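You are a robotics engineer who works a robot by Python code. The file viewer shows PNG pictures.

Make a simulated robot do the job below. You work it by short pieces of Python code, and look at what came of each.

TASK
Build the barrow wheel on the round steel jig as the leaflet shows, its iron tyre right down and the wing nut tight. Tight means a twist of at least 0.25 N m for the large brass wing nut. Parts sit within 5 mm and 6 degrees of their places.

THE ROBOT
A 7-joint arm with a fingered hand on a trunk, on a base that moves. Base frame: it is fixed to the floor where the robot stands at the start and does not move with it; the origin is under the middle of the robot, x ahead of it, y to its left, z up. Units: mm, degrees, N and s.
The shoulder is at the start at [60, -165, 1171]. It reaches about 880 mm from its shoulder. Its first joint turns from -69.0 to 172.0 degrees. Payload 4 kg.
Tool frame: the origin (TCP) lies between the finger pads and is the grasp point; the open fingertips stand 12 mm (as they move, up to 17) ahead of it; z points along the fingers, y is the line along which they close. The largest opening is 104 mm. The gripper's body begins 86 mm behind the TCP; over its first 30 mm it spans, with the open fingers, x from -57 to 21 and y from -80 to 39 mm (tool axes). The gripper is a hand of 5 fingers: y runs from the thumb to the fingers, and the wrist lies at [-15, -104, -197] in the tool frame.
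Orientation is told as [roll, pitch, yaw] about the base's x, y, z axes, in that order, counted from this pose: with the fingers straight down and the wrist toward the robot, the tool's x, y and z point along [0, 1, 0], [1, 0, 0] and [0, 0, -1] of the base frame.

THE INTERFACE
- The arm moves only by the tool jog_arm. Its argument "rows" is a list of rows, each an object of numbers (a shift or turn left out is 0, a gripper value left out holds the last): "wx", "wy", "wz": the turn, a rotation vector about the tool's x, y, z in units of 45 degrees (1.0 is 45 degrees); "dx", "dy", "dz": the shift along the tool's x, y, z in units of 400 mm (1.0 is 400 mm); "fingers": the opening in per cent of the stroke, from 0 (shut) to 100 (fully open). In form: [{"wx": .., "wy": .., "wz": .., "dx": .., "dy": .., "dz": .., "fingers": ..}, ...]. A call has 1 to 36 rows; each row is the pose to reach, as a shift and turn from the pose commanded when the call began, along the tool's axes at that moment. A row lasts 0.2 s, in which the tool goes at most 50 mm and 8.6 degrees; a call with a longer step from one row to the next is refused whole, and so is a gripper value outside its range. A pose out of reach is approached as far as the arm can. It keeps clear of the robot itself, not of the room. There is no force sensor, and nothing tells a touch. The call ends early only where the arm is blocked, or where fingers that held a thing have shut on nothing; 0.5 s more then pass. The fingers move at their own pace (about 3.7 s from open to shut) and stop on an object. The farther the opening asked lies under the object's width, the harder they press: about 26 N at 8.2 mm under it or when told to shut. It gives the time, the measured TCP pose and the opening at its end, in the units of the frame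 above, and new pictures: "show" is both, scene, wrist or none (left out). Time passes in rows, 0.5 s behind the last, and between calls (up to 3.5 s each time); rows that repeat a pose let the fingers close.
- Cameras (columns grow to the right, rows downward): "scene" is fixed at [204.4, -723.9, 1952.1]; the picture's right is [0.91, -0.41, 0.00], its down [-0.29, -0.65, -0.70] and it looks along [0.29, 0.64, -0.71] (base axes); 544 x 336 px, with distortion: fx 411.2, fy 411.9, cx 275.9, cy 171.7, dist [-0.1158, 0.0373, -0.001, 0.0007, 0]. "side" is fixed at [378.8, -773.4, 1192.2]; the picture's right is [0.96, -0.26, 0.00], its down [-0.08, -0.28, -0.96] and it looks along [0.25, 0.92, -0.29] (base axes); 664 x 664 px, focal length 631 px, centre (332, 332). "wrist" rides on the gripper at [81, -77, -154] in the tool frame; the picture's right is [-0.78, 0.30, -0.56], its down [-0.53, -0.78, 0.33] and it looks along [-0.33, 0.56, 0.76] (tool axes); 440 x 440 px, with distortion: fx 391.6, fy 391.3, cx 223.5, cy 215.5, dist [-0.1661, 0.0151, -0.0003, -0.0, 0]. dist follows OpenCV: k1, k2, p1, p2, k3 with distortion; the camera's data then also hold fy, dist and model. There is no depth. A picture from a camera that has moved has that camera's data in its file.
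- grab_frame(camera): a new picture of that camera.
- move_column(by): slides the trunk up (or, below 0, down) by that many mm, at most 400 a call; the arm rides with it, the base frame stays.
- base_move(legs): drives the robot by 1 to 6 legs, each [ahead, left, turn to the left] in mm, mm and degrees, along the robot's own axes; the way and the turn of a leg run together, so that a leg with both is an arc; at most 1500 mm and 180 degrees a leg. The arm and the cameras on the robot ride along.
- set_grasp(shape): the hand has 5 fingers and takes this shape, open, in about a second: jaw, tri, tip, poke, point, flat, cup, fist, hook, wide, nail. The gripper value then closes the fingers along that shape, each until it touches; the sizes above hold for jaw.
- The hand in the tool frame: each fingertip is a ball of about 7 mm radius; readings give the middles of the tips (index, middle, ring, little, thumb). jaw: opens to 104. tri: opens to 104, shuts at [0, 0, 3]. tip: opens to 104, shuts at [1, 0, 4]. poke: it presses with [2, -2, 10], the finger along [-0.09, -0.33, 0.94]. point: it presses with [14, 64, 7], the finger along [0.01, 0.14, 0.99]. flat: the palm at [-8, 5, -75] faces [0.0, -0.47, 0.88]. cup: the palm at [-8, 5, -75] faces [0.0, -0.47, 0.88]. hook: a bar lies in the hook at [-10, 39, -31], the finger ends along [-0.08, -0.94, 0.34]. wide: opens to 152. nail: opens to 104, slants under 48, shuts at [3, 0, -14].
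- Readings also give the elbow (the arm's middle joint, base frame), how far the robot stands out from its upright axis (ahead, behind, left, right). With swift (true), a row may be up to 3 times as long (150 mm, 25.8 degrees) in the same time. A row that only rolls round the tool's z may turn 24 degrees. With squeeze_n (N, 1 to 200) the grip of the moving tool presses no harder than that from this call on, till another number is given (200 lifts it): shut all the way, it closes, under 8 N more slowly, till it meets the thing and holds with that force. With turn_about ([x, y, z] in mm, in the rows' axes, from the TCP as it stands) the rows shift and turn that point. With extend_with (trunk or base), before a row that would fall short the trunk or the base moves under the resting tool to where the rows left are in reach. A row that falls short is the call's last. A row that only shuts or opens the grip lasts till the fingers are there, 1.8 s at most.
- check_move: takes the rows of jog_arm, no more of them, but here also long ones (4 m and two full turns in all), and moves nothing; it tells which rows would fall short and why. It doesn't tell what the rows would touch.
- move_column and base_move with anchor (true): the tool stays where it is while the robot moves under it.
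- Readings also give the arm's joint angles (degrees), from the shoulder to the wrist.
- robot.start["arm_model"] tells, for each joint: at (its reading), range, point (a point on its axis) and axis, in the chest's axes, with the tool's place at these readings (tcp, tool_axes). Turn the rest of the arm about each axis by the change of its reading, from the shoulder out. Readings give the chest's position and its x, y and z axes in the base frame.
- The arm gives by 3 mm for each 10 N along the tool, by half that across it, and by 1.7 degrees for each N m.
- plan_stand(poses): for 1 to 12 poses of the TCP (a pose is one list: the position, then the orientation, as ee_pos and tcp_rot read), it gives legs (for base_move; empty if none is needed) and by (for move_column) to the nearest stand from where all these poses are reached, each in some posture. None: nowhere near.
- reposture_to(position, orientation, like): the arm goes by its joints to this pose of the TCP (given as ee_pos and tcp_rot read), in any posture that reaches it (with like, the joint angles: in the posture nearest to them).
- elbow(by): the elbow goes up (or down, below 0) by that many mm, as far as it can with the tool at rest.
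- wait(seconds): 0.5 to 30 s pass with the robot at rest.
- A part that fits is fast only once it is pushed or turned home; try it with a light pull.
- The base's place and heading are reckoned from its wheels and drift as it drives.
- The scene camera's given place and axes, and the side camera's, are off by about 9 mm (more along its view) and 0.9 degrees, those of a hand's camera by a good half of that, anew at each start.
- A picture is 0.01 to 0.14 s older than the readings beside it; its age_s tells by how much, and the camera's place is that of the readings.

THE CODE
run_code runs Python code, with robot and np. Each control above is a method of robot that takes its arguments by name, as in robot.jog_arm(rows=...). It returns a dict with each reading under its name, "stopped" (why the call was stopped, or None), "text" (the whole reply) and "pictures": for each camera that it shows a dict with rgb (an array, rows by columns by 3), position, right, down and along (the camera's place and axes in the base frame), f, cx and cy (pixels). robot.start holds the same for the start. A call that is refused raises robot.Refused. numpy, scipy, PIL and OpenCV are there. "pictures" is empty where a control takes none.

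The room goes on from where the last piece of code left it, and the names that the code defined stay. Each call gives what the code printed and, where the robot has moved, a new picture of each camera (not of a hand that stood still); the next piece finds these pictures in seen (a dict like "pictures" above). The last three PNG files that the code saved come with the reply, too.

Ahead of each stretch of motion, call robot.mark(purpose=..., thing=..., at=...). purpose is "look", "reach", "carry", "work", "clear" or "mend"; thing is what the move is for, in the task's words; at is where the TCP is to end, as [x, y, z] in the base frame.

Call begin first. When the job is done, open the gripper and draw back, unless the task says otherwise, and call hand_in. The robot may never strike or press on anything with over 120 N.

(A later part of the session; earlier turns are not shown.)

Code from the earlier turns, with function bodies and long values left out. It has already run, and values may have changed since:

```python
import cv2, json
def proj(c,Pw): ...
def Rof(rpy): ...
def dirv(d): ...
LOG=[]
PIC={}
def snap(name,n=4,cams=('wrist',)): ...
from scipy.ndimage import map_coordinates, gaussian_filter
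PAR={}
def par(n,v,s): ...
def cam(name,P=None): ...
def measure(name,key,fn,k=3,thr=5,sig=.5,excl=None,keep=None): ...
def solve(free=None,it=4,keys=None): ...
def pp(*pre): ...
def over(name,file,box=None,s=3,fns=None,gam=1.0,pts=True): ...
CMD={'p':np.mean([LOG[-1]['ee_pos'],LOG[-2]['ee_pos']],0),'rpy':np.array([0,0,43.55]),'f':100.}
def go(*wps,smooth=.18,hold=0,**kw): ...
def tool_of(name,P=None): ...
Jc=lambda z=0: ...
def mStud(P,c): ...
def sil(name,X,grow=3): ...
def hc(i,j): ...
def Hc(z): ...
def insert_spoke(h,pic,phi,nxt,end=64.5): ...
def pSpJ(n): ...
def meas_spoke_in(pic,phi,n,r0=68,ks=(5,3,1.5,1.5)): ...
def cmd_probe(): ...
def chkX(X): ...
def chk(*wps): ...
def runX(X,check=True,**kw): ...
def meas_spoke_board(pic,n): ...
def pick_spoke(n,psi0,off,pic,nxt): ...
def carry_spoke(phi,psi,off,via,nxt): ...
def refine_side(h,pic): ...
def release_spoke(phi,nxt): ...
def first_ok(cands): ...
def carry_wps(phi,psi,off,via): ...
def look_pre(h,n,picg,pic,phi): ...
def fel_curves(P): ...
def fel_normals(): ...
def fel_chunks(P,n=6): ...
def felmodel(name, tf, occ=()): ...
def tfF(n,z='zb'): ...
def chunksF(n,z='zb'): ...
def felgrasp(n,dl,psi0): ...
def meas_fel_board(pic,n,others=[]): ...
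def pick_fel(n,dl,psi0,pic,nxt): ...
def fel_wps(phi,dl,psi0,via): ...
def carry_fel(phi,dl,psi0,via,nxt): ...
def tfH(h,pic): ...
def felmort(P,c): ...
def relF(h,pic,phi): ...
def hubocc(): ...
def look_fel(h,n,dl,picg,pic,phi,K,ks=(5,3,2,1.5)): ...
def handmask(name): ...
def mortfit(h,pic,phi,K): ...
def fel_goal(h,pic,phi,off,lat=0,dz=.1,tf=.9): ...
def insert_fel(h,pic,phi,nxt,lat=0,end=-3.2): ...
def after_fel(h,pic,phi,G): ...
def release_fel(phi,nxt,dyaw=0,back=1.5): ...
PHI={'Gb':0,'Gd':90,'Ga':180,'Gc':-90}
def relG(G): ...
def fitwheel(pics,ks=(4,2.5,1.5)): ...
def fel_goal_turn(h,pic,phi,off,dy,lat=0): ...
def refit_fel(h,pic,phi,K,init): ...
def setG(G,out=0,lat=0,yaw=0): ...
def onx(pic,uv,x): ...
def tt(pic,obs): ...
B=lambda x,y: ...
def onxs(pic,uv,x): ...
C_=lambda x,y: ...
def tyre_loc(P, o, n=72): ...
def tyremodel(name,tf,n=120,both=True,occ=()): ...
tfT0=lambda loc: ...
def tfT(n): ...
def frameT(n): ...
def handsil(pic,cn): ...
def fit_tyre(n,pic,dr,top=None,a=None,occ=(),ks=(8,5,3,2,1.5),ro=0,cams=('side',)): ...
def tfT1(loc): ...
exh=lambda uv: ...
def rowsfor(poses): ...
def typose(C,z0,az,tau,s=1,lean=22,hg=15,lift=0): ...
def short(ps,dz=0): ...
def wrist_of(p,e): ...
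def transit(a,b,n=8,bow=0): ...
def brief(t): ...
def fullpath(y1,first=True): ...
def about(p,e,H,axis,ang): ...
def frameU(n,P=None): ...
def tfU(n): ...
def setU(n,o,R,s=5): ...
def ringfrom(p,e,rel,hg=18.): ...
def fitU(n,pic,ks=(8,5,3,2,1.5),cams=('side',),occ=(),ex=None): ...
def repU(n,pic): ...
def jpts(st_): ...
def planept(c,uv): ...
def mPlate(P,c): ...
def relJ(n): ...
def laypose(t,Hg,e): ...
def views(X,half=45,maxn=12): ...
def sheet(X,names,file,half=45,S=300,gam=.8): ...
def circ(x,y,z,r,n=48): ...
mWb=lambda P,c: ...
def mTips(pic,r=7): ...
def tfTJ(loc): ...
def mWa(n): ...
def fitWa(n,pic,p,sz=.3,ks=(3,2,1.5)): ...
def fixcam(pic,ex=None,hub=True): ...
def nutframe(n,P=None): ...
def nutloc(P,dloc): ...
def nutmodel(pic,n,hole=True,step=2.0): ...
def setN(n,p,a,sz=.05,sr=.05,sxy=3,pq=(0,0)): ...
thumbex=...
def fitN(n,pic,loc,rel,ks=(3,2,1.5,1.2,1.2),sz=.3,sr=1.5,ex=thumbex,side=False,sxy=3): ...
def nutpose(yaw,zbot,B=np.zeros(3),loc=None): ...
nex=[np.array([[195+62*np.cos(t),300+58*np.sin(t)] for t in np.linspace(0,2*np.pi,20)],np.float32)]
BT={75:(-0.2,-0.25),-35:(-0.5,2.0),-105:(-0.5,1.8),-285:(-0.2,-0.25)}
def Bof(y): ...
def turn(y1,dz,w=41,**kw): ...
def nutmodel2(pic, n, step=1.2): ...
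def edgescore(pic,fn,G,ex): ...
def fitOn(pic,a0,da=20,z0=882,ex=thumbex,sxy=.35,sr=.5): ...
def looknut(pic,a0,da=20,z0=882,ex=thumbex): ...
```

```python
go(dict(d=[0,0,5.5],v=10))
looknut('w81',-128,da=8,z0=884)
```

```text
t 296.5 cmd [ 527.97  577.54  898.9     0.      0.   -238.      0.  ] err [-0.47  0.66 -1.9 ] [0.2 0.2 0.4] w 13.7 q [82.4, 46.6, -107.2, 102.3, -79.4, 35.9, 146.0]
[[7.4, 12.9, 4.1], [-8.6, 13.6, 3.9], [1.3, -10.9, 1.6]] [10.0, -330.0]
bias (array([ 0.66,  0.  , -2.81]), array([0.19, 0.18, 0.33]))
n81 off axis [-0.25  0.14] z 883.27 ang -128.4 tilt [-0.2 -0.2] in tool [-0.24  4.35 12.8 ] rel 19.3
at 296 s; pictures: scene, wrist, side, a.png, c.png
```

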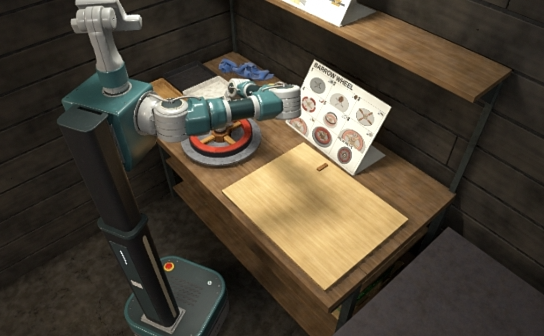

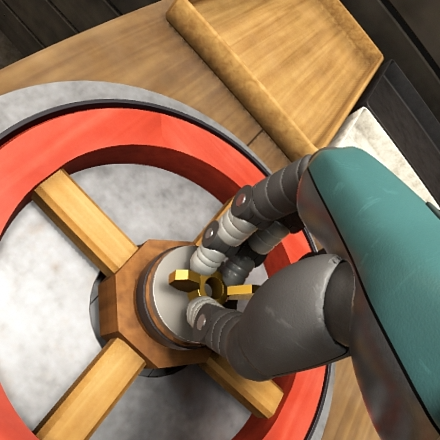

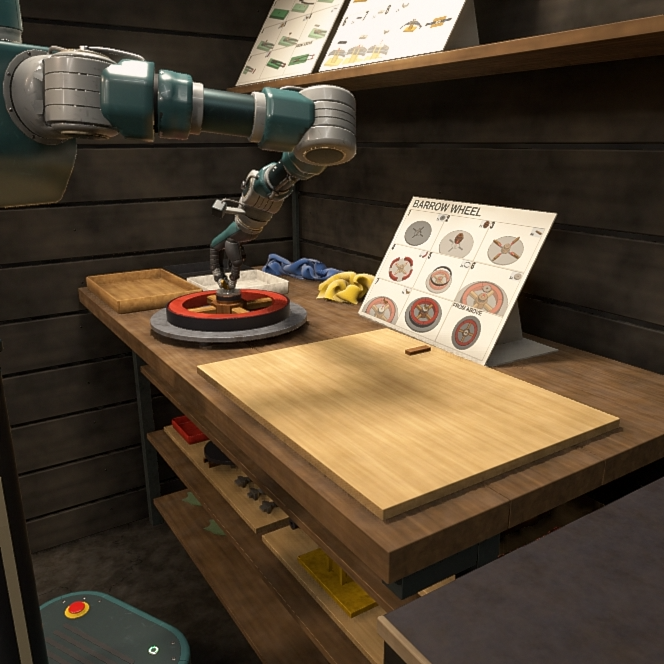

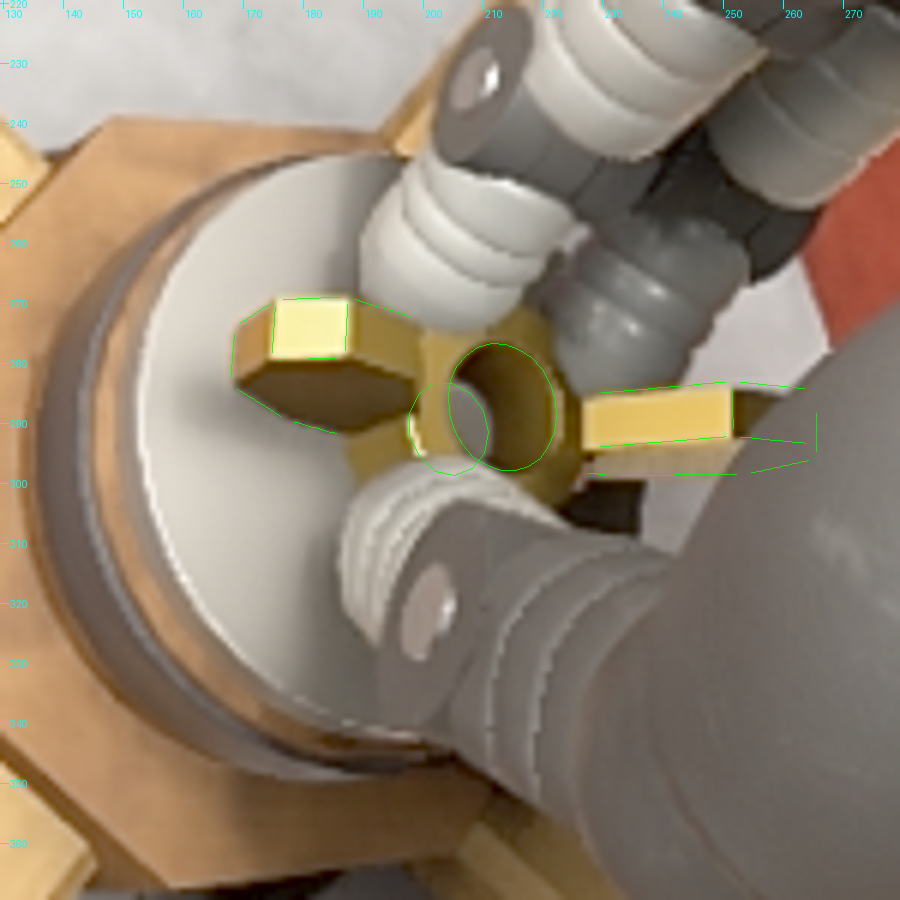

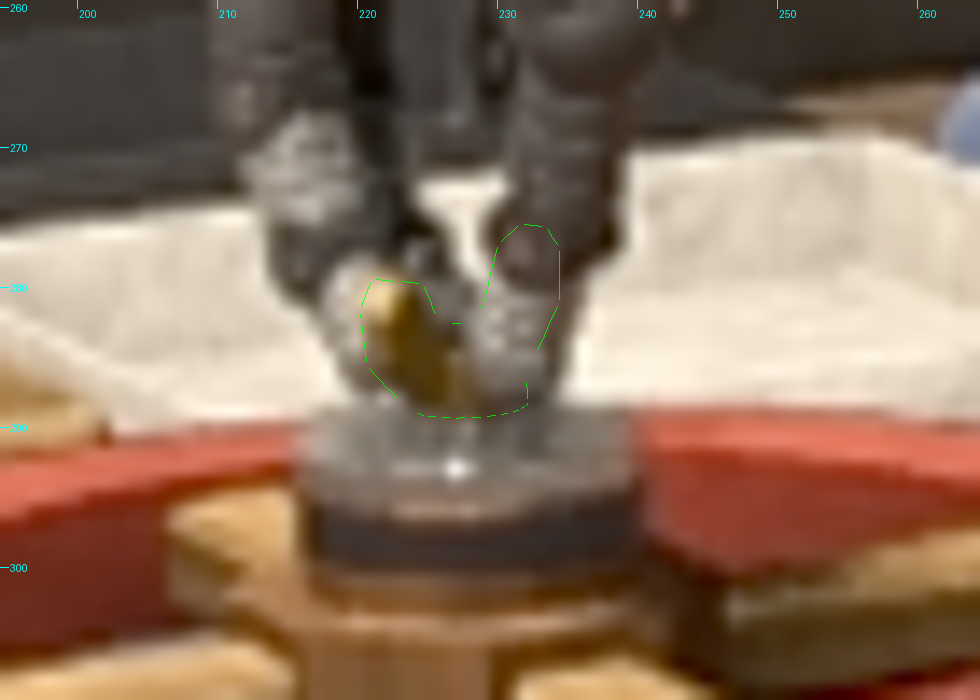

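```python
TH_=np.array([0,-33.6,3.2]); BT[-238]=(0.4,0.0); BT.pop(-285,None)
def thumbrow(phi,r,zc,yaw,f=50):
    return np.r_[Jc(zc)+r*dirv(phi)-Rof([0,0,yaw])@TH_-Bof(yaw),0,0,yaw,f]
def ramp(total,rate,acc=2):
    n=int(np.ceil(abs(total)/rate))+acc; v=np.minimum(1,np.minimum(np.arange(1,n+1),np.arange(n,0,-1))/(acc+1.)); return np.cumsum(v)/v.sum()
X=[np.r_[CMD['p'],CMD['rpy'],50]]
X+=[thumbrow(-60,33,897,-238),thumbrow(-66,27,898,-237),thumbrow(-76,23,898.5,-234)]
PHI0=-76; PHI1=-99.4-540
n_=24; u_=np.minimum(1,np.minimum((np.arange(n_+1)+3)/4.,np.arange(n_+1,0,-1)/3.)); u_=np.cumsum(u_)/u_.sum()
X+=[thumbrow(PHI0+(PHI1-PHI0)*t,22,898.5-2.2*t,-234+180*t) for t in u_]
X=np.array(X); print(len(X),np.abs(np.diff(X[:,5])).max(),np.linalg.norm(np.diff(X[:,:3],axis=0),axis=1).max())
runX(X); PHI=PHI1
looknut('w82',PHI-29,da=24,z0=881,ex=None)
```

```text
29 7.578947368421069 13.48892267777753
Traceback (most recent call last):
  File "code128", line 12, in <module>
    runX(X); PHI=PHI1
    ~~~~^^^
  File "code34", line 9, in runX
    if not ok: raise RuntimeError('not moved: '+t)
               ^^^^^^^^^^^^^^^^^^^^^^^^^^^^^^^^^^^
RuntimeError: not moved: would fall short: row 28, 29 (row 28: joint 5, 7 at its end (1 is at the shoulder); short by 3.0 mm and 125.0 degrees; another posture of the arm reaches the last pose; with extend_with the robot looks for a place from which the rows are in reach)
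at 296 s; pictures: scene, wrist, side
```

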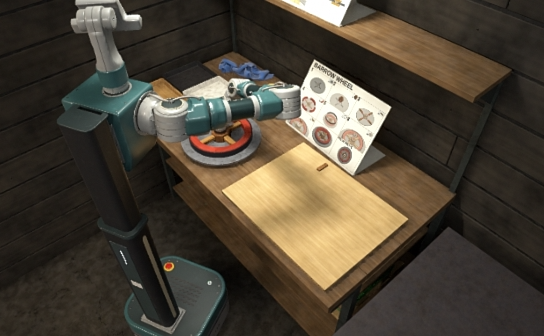

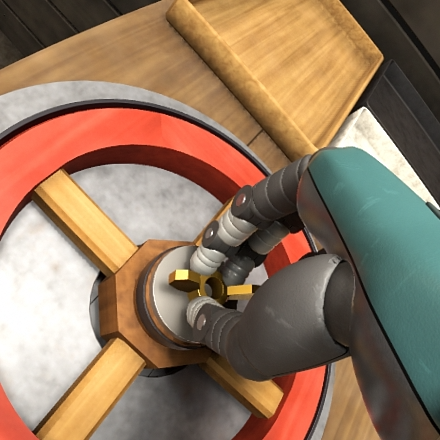

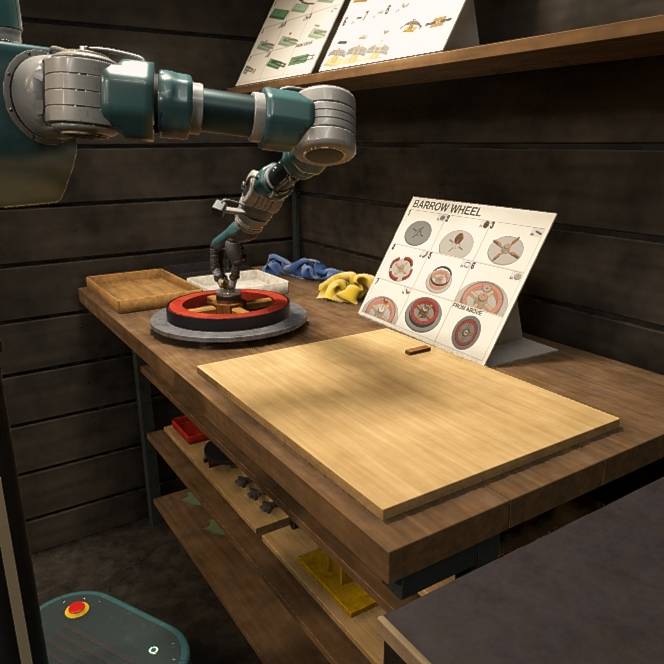

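```python
X=[np.r_[CMD['p'],CMD['rpy'],50]]
X+=[thumbrow(-60,33,897,-238),thumbrow(-66,27,898,-237),thumbrow(-76,23,898.5,-234)]
PHI0=-76; PHI1=-565
n_=22; u_=np.minimum(1,np.minimum((np.arange(n_+1)+3)/4.,np.arange(n_+1,0,-1)/3.)); u_=np.cumsum(u_)/u_.sum()
X+=[thumbrow(PHI0+(PHI1-PHI0)*t,22,898.5-2.0*t,-234+170*t) for t in u_]
X=np.array(X); print(len(X),np.abs(np.diff(X[:,5])).max(),np.linalg.norm(np.diff(X[:,:3],axis=0),axis=1).max())
runX(X); PHI=PHI1
looknut('w82',PHI-29,da=24,z0=881,ex=None)
```

```text
27 7.816091954023008 13.239593104052549
t 303.8 cmd [522.03 558.2  899.7    0.     0.   -64.    50.  ] err [-0.53  0.9   0.7 ] [0.1 0.1 0.1] w 53.6 q [89.0, 14.4, -115.3, 90.4, -89.1, 101.3, 3.7]
[[8.5, 33.3, 4.5], [-8.6, 32.9, 4.4], [-1.1, -36.7, 3.4]] [180.0, -160.0]
bias (array([-1.71,  2.37,  0.28]), array([0.04, 0.03, 0.04]))
n82 off axis [-0.23  0.25] z 880.86 ang -587.6 tilt [ 0.1 -0.1] in tool [ 14.69 -15.99  19.14] rel -73.7
at 304 s; pictures: scene, wrist, side, a.png, c.png
```

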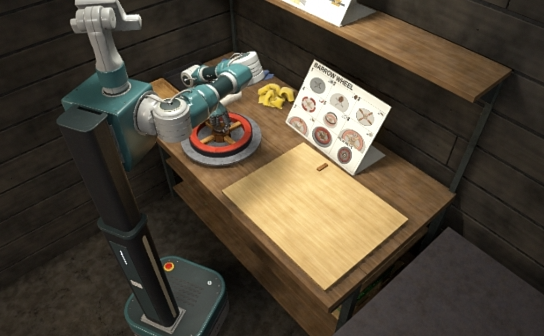

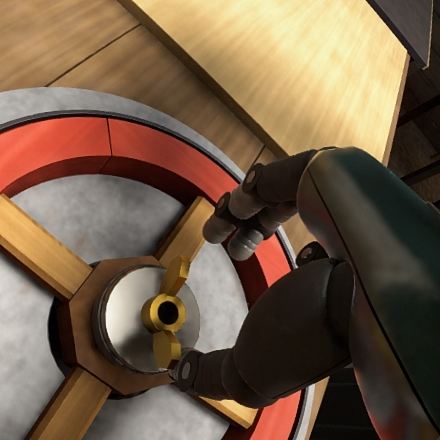

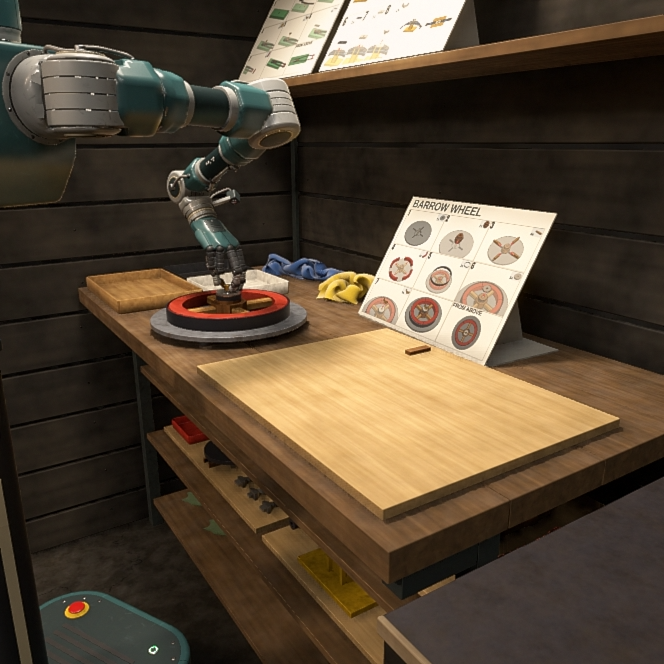

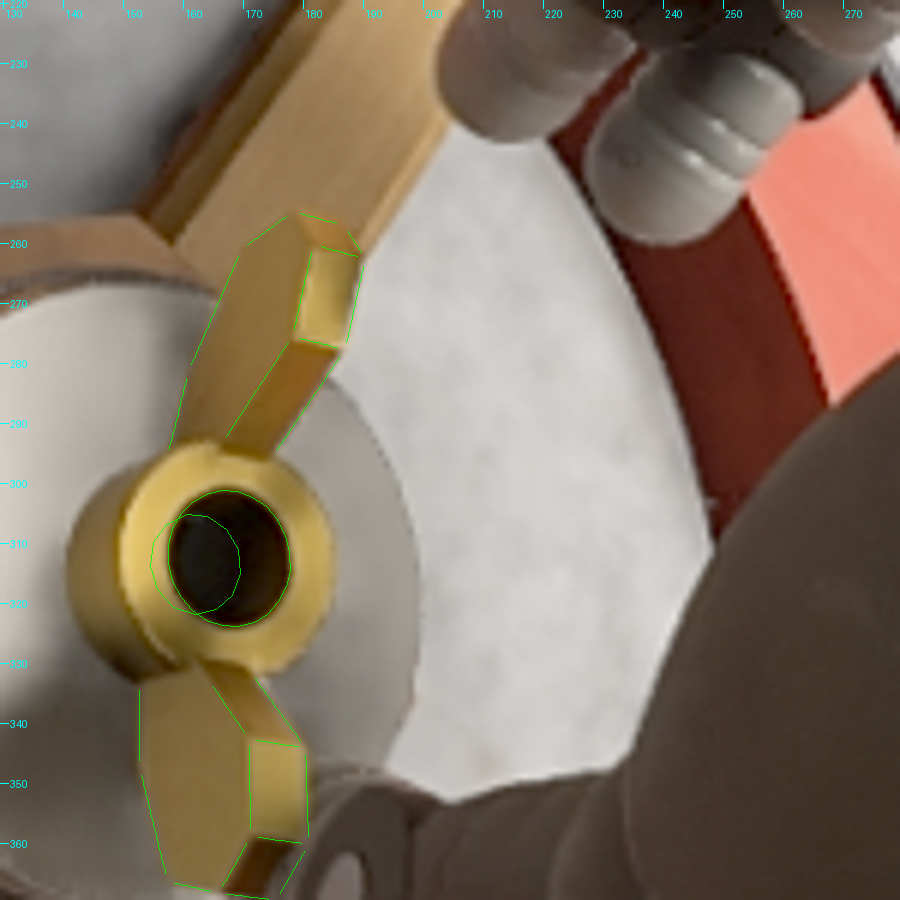

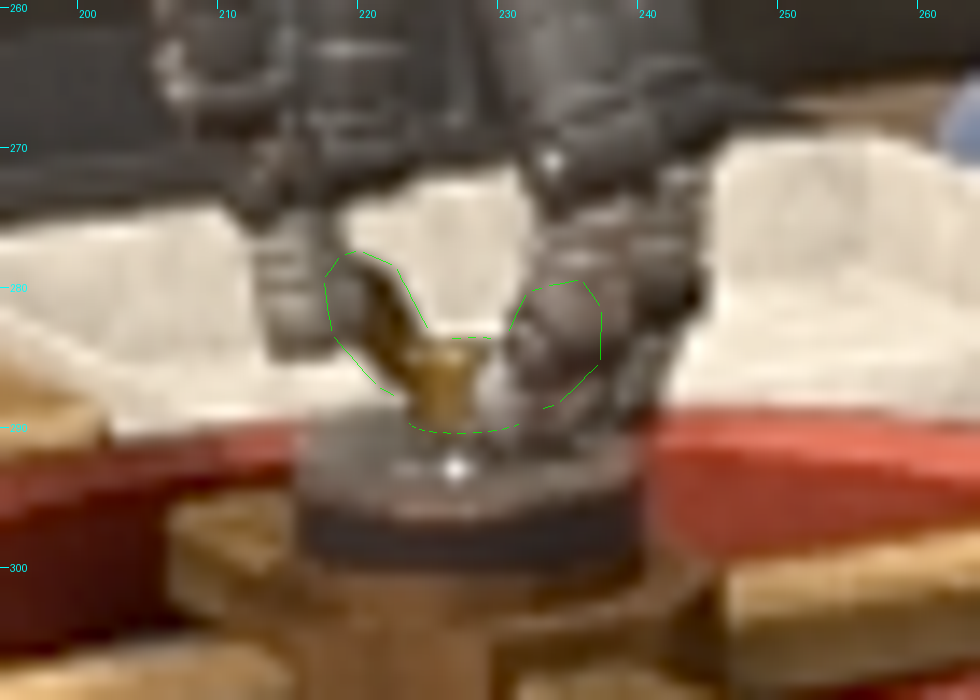

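```python
for k_,v_,s_ in zip('xyz',(526.2,582.3,878.1),(2,2,2)): par('WJ.'+k_,v_,s_); PAR['WJ.'+k_]=v_
def mWtop(P,c): return [circ(P['WJ.x'],P['WJ.y'],P['WJ.z'],P['wa.r'],72)]
wp_=['w73','w77','w78','w79','w80','w81','w82']
def nutex(pic):
    n='n'+pic[1:]
    if n+'.x' not in PAR: return []
    o,R=nutframe(n); return [sil(pic,v@R.T+o,2) for v in nutloc(PAR,0)]
for k in (2,1.5,1.2):
    for pic in wp_: measure(pic,'WJ',mWtop,k=k,thr=6,excl=nutex(pic))
    solve(['WJ.'])
pp('WJ.'); print('hub top',PAR['HJ.z']+PAR['hub.h'],PAR['HJ.z'])
angs={'n78':170.3,'n79':1.1,'n80':-128,'n81':-128.4,'n82':-587.6}
print([round(PAR[n+'.z']-1.5*(a_+587.6)/360,2) for n,a_ in angs.items()])
over('w82','a.png',(80,240,230,390),6,fns=[mWtop,mTips('w82',8)],gam=.6)
over('w80','b.png',(120,220,270,370),6,fns=[mWtop],gam=.6)
```

```text
WJ.x=526.10(0.03)  WJ.y=581.96(0.02)  WJ.z=878.16(0.05)
hub top 873.0205014462333 804.6186835696031
[np.float64(880.74), np.float64(880.33), np.float64(880.9), np.float64(881.36), np.float64(880.86)]
at 304 s; pictures: a.png, b.png
```

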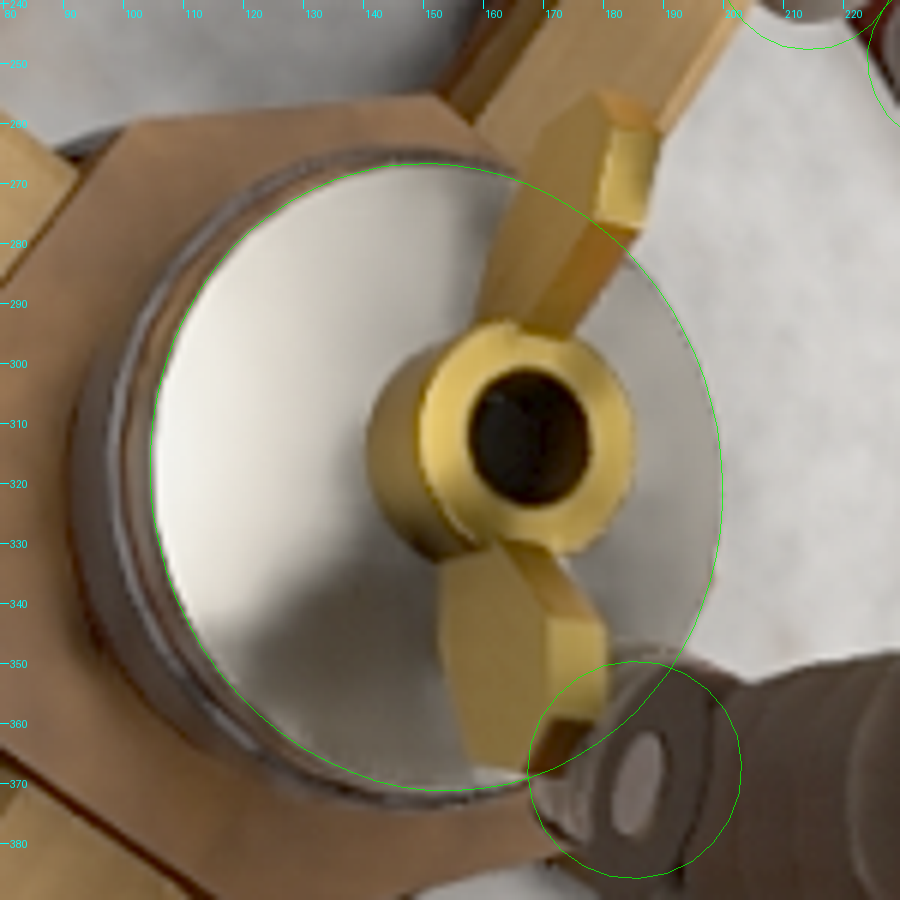

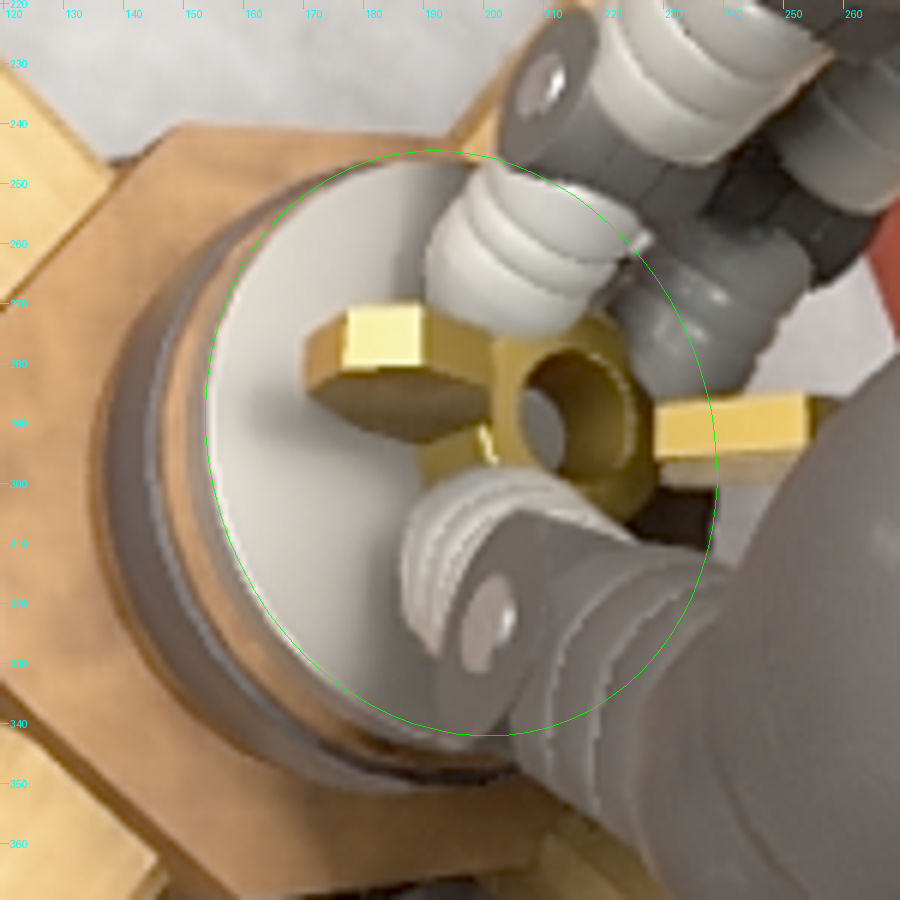

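```python
BT[-64]=(-1.2,2.2); TH_=np.array([0,-34.3,3.2])
PHI0=PHI; PHI1=-1160
n_=25; u_=np.minimum(1,np.minimum((np.arange(n_+1)+1)/3.,np.arange(n_+1,0,-1)/3.)); u_=np.cumsum(u_)/u_.sum()
X=np.array([thumbrow(PHI0+(PHI1-PHI0)*t,20.5,896.0-2.4*t,-64+29*t) for t in u_])
print(len(X),np.linalg.norm(np.diff(np.r_[CMD['p'][None],X[:,:3]],axis=0),axis=1).max())
runX(X); PHI=PHI1
snap('w83',cams=('wrist','side')); print(np.array(LOG[-1]['fingertips'])[[0,1,4]].tolist())
def exJ(pic): return [sil(pic,np.r_[circ(*Jc(878),28),circ(*Jc(903),27)],2)]
fixcam('w83',exJ('w83')); n=fitOn('w83',PHI-26,40,878.5,None)
over('w83','a.png',(110,290,260,440),6,fns=[nutmodel2('w83',n,step=.5),mStud,mWtop],gam=.6)
over('w83_side','c.png',(195,260,265,310),14,fns=[nutmodel('w83_side',n,step=.5,hole=False)],gam=.7)
```

```text
26 9.506990118480804
t 309.6 cmd [558.9  539.28 896.8    0.     0.   -35.    50.  ] err [-0.6   0.52  0.5 ] [ 0.   0.1 -0.1] w 49.9 q [93.2, 20.9, -121.7, 102.4, -105.8, 94.7, -16.9]
[[8.5, 33.3, 4.5], [-8.6, 32.9, 4.4], [-0.8, -31.1, 3.1]]
bias (array([-0.12,  0.88, -0.66]), array([ 0.09,  0.13, -0.08]))
n83 off axis [ 0.22 -0.17] z 878.19 ang -1189.6 tilt [0.4 0.8] in tool [ 15.08 -49.45  18.09] rel 15.5
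at 310 s; pictures: scene, wrist, side, a.png, c.png
```

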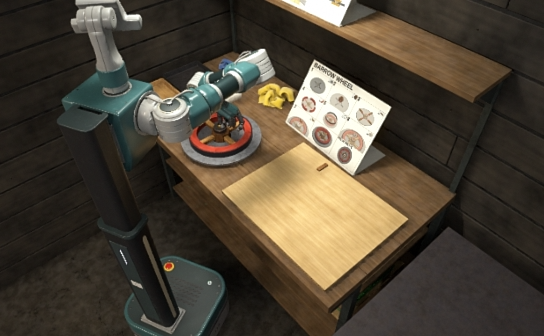

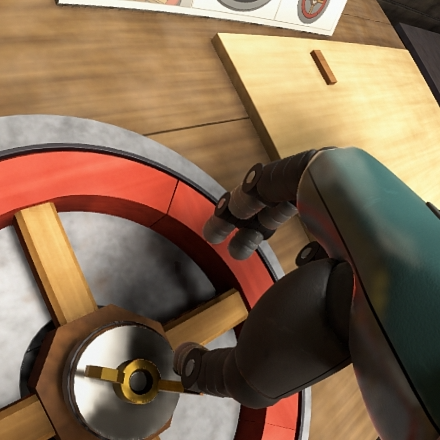

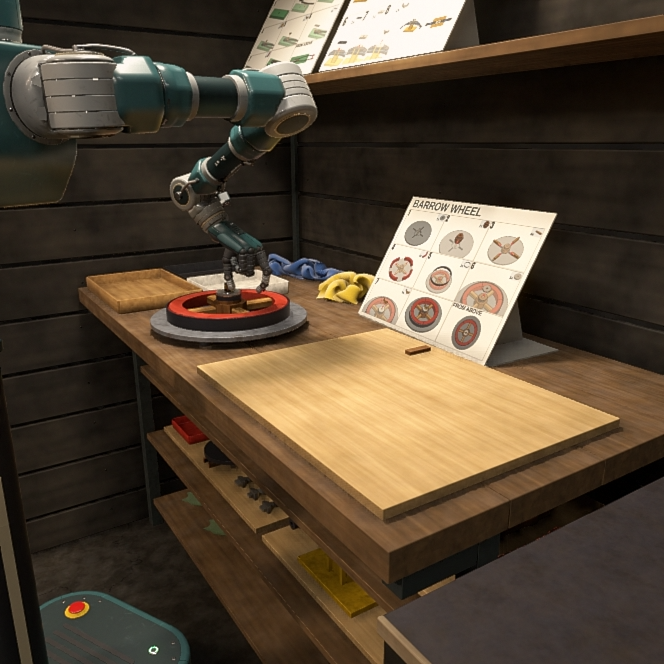

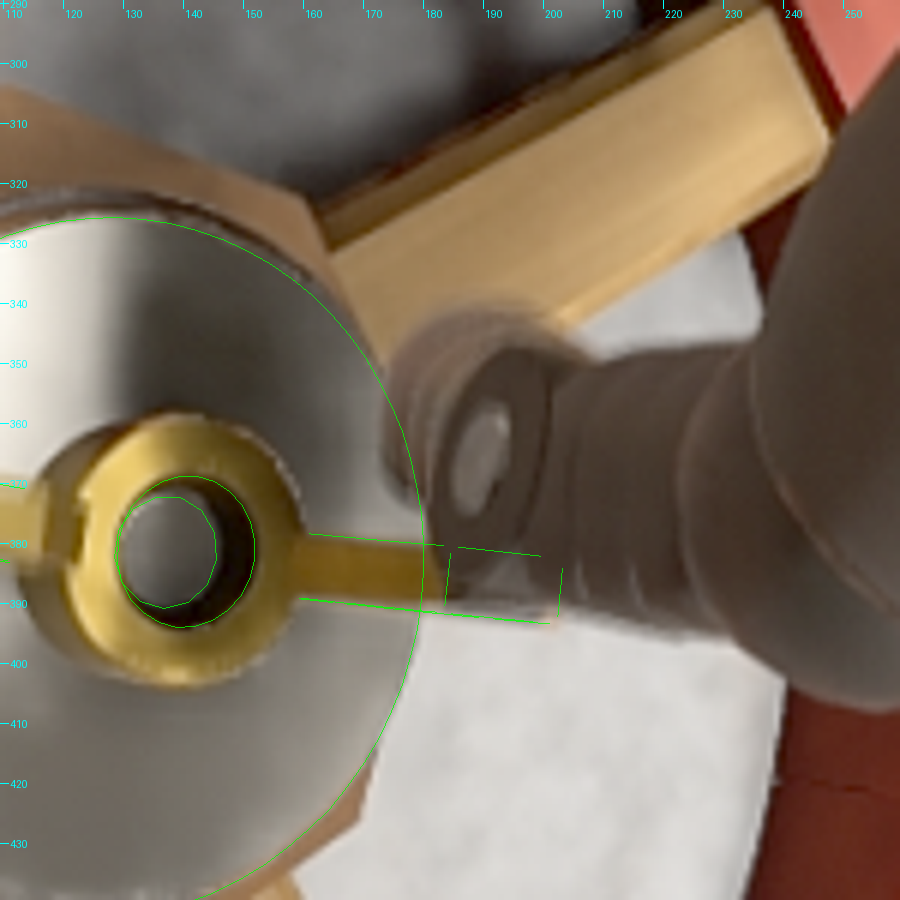

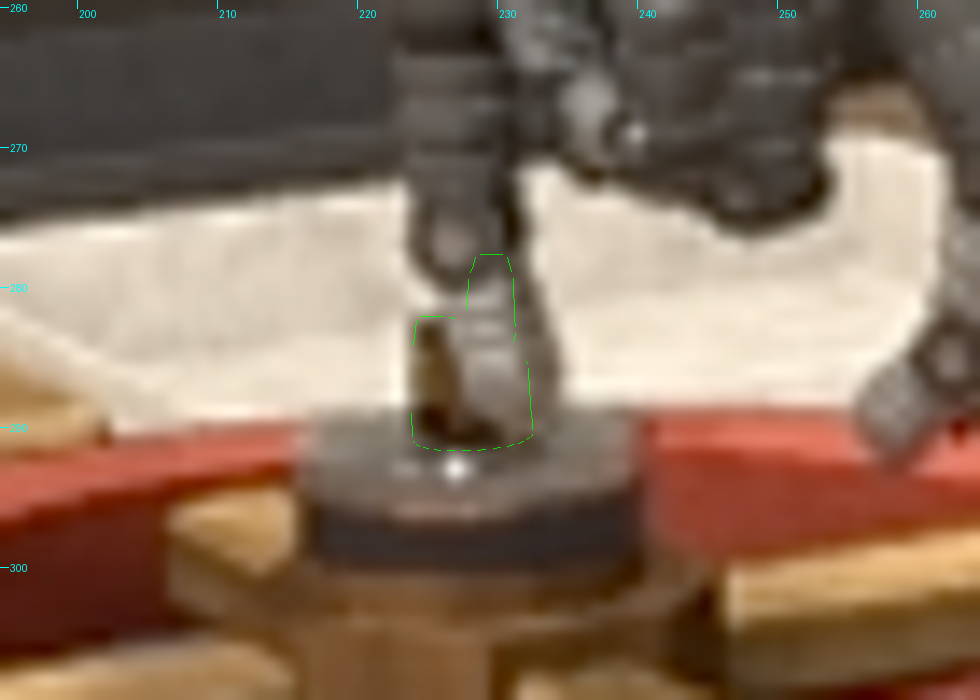

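```python
YG=-33; NL=np.array([-0.5,2.8,12.4]); BT[-35]=(-0.5,1.8)
wd=dirv(PAR['n83.a']); nd=dirv(PAR['n83.a']+90)
def tcp_th(X,ty): return X-Rof([0,0,YG])@np.array([0,ty,3.2])-Bof(YG)
pg=nutpose(YG,878.2,Bof(YG))
print(nd,pg)
robot.mark(purpose='reach',thing='wing nut',at=list(map(float,pg)))
go(dict(p=tcp_th(Jc(904)+8*wd+18*nd,-33),rpy=[0,0,YG],v=60),dict(p=tcp_th(Jc(910),-31),f=42,v=70),dict(p=pg+[0,0,17],f=32,v=70),dict(p=pg,f=28,v=40),dict(f=0),hold=2,squeeze_n=200)
looknut('w84',-1190,10,878.2)
```

```text
[ 0.94 -0.34  0.  ] [525.16 581.33 890.6 ]
t 314.7 cmd [525.16 581.33 890.6    0.     0.   -33.     0.  ] err [-0.56  0.77 -1.1 ] [-0.1 -0.2 -0.4] w 13.7 q [90.8, 12.2, -120.3, 95.9, -104.1, 95.5, -16.5]
[[8.9, 12.6, 2.5], [-9.6, 12.5, 3.7], [1.4, -11.1, 2.4]] [210.0, -130.0]
bias (array([-2.04,  2.16, -0.89]), array([-0.1 , -0.17, -0.33]))
n84 off axis [0.14 0.06] z 877.41 ang -1192.6 tilt [-0.1 -0.1] in tool [ 0.18  4.36 12.31] rel 10.7
at 315 s; pictures: scene, wrist, side, a.png, c.png
```

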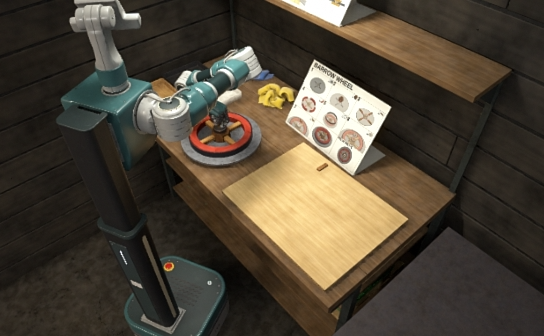

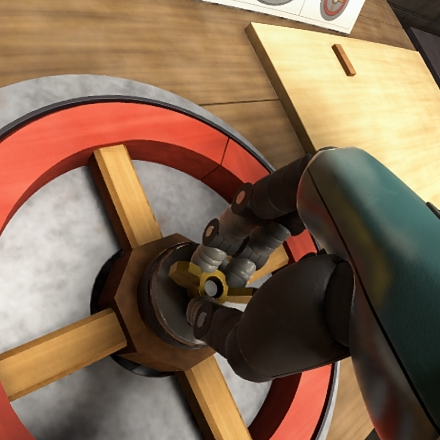

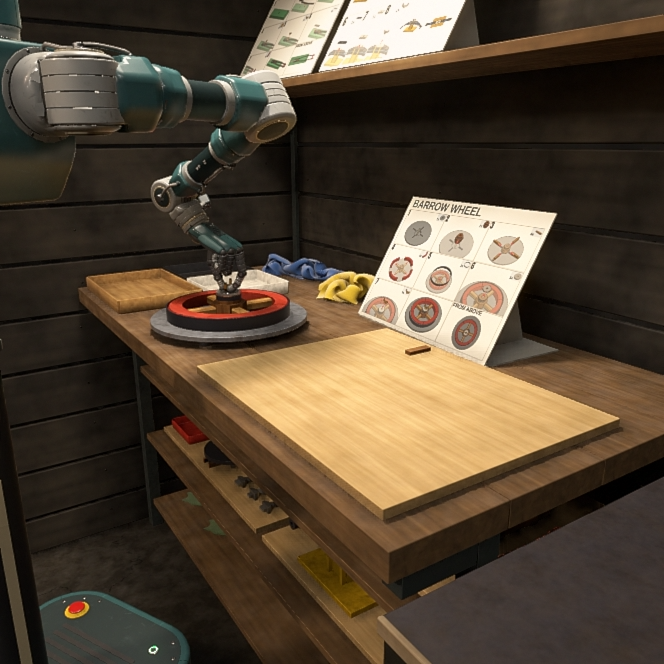

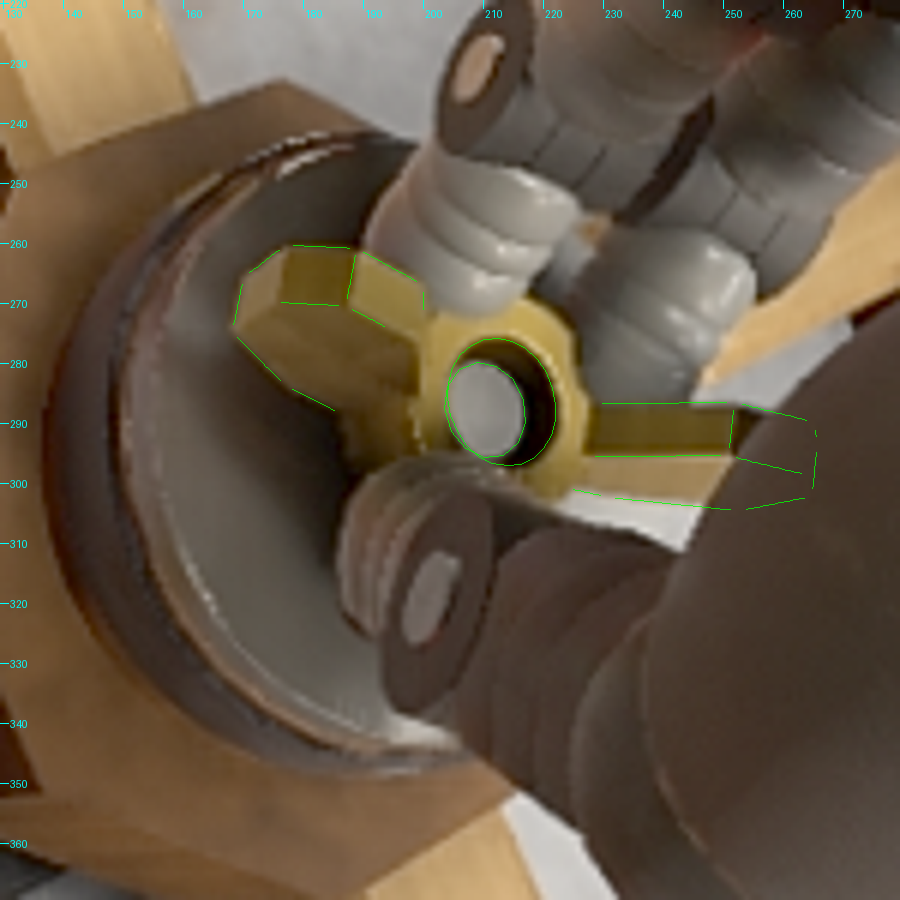

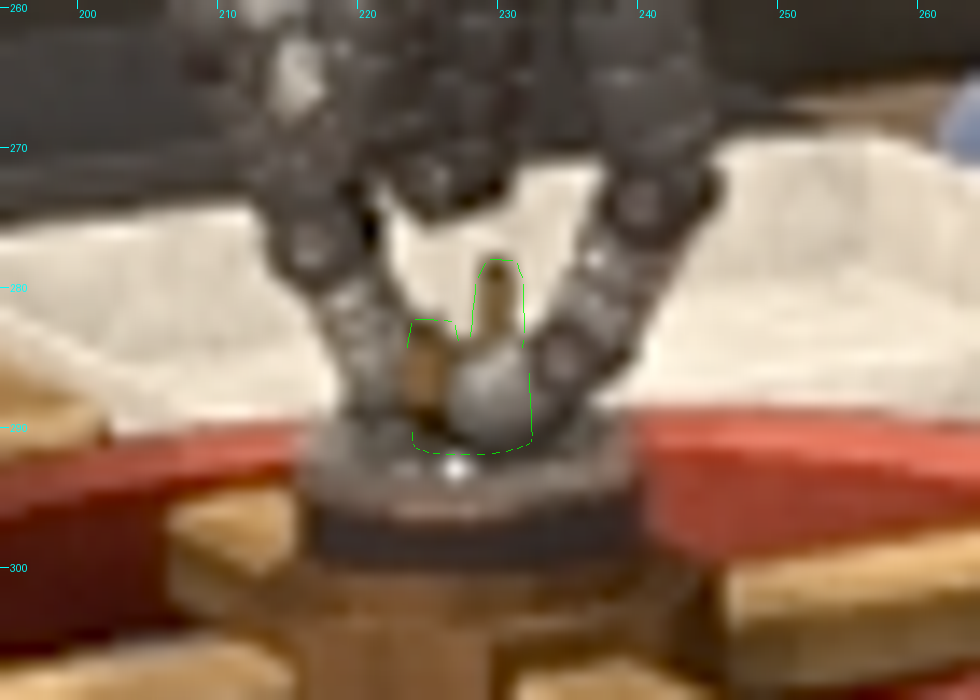

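```python
NL=np.array([-0.3,3.4,12.4]); BT[-35]=(-1.0,2.0)
robot.mark(purpose='work',thing='wing nut',at=list(map(float,nutpose(-93,878.2))))
turn(-93,-0.1,w=35)
looknut('w85',-1192.6-60+20,26,878.0)
```

```text
t 317.7 cmd [527.93 582.4  890.5    0.     0.   -93.     0.  ] err [-1.23  1.7  -0.6 ] [-0.4 -0.1  0.1] w 13.1 q [83.2, 12.1, -109.4, 72.8, -79.1, 103.4, 17.2]
[[9.1, 11.6, 2.9], [-10.1, 13.7, 2.6], [-0.8, -11.1, 2.1]] [150.0, -190.0]
bias (array([-0.17,  3.36,  0.69]), array([-0.59,  0.09,  0.14]))
n85 off axis [-0.02  0.09] z 877.95 ang -1243.7 tilt [ 0.1 -0.2] in tool [-0.66  4.59 13.24] rel 19.1
at 318 s; pictures: scene, wrist, side, a.png, c.png
```

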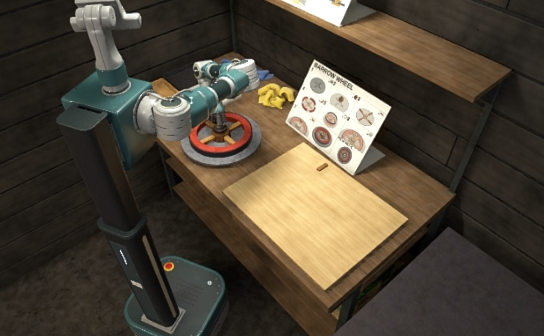

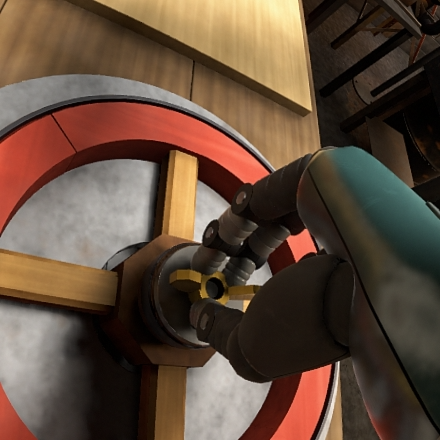

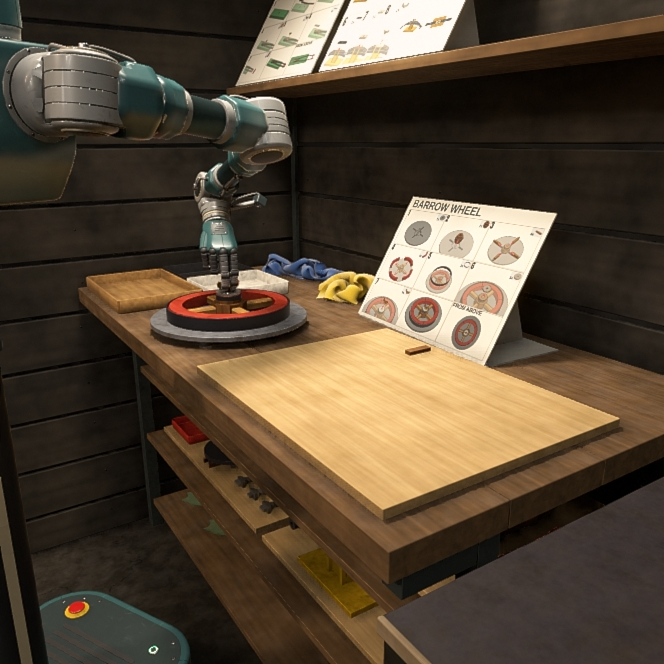

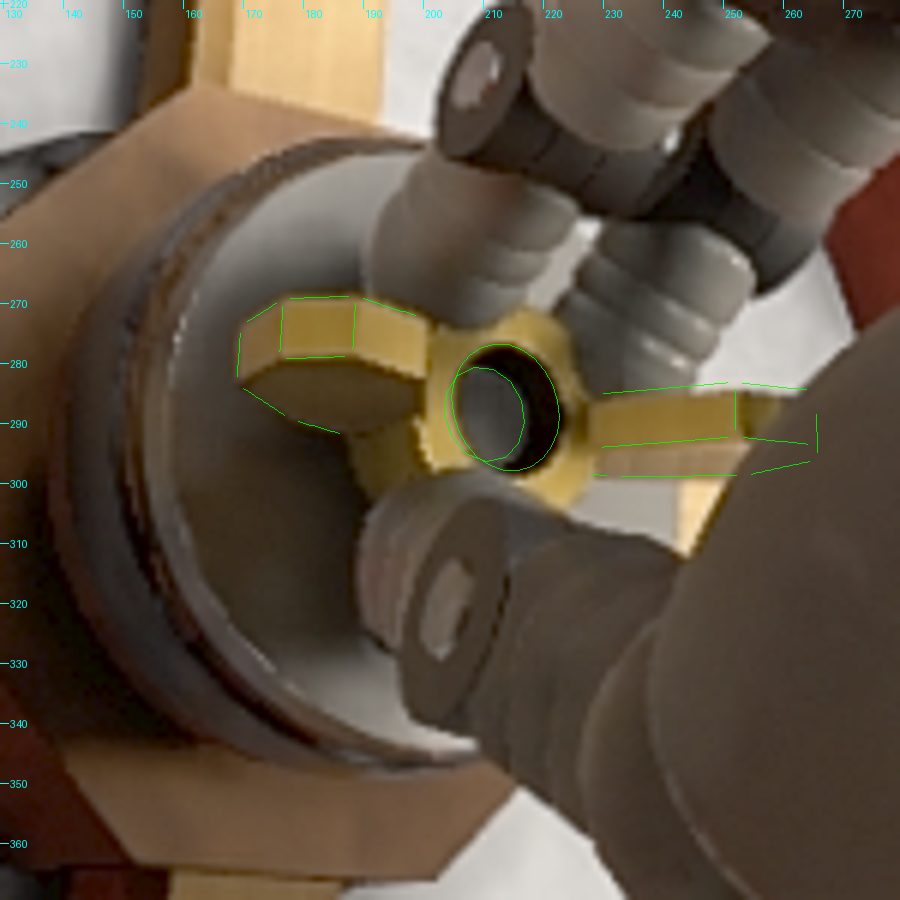

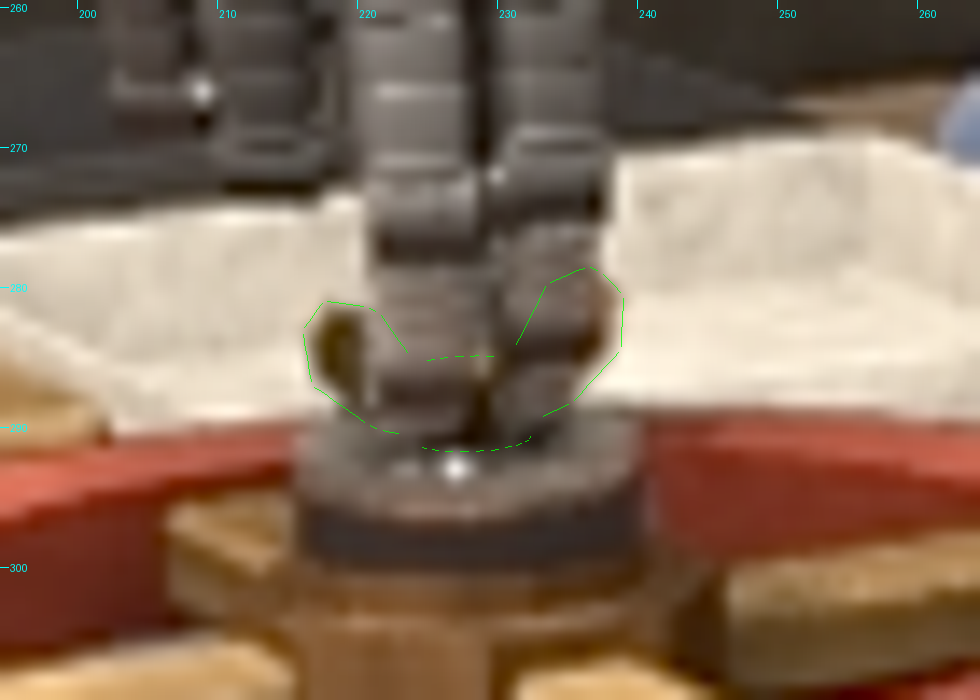

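```python
turn(-133,-0.2,w=30)
looknut('w86',-1243.7-20,22,878.0)
```

```text
t 320.0 cmd [ 529.72  581.65  890.3     0.      0.   -133.      0.  ] err [-0.82  1.45  0.6 ] [-0.2 -0.3  0.3] w 13.0 q [79.7, 17.7, -103.0, 67.1, -66.5, 97.8, 44.4]
[[9.1, 11.6, 2.9], [-10.1, 13.7, 2.6], [0.2, -10.5, 2.5]] [110.0, -230.0]
bias (array([ 0.08,  2.74, -0.57]), array([-0.04, -0.24,  0.39]))
n86 off axis [-0.03  0.06] z 877.90 ang -1284.0 tilt [ 0.2 -0.1] in tool [-0.11  4.38 11.85] rel 18.7
at 320 s; pictures: scene, wrist, side, a.png, c.png
```

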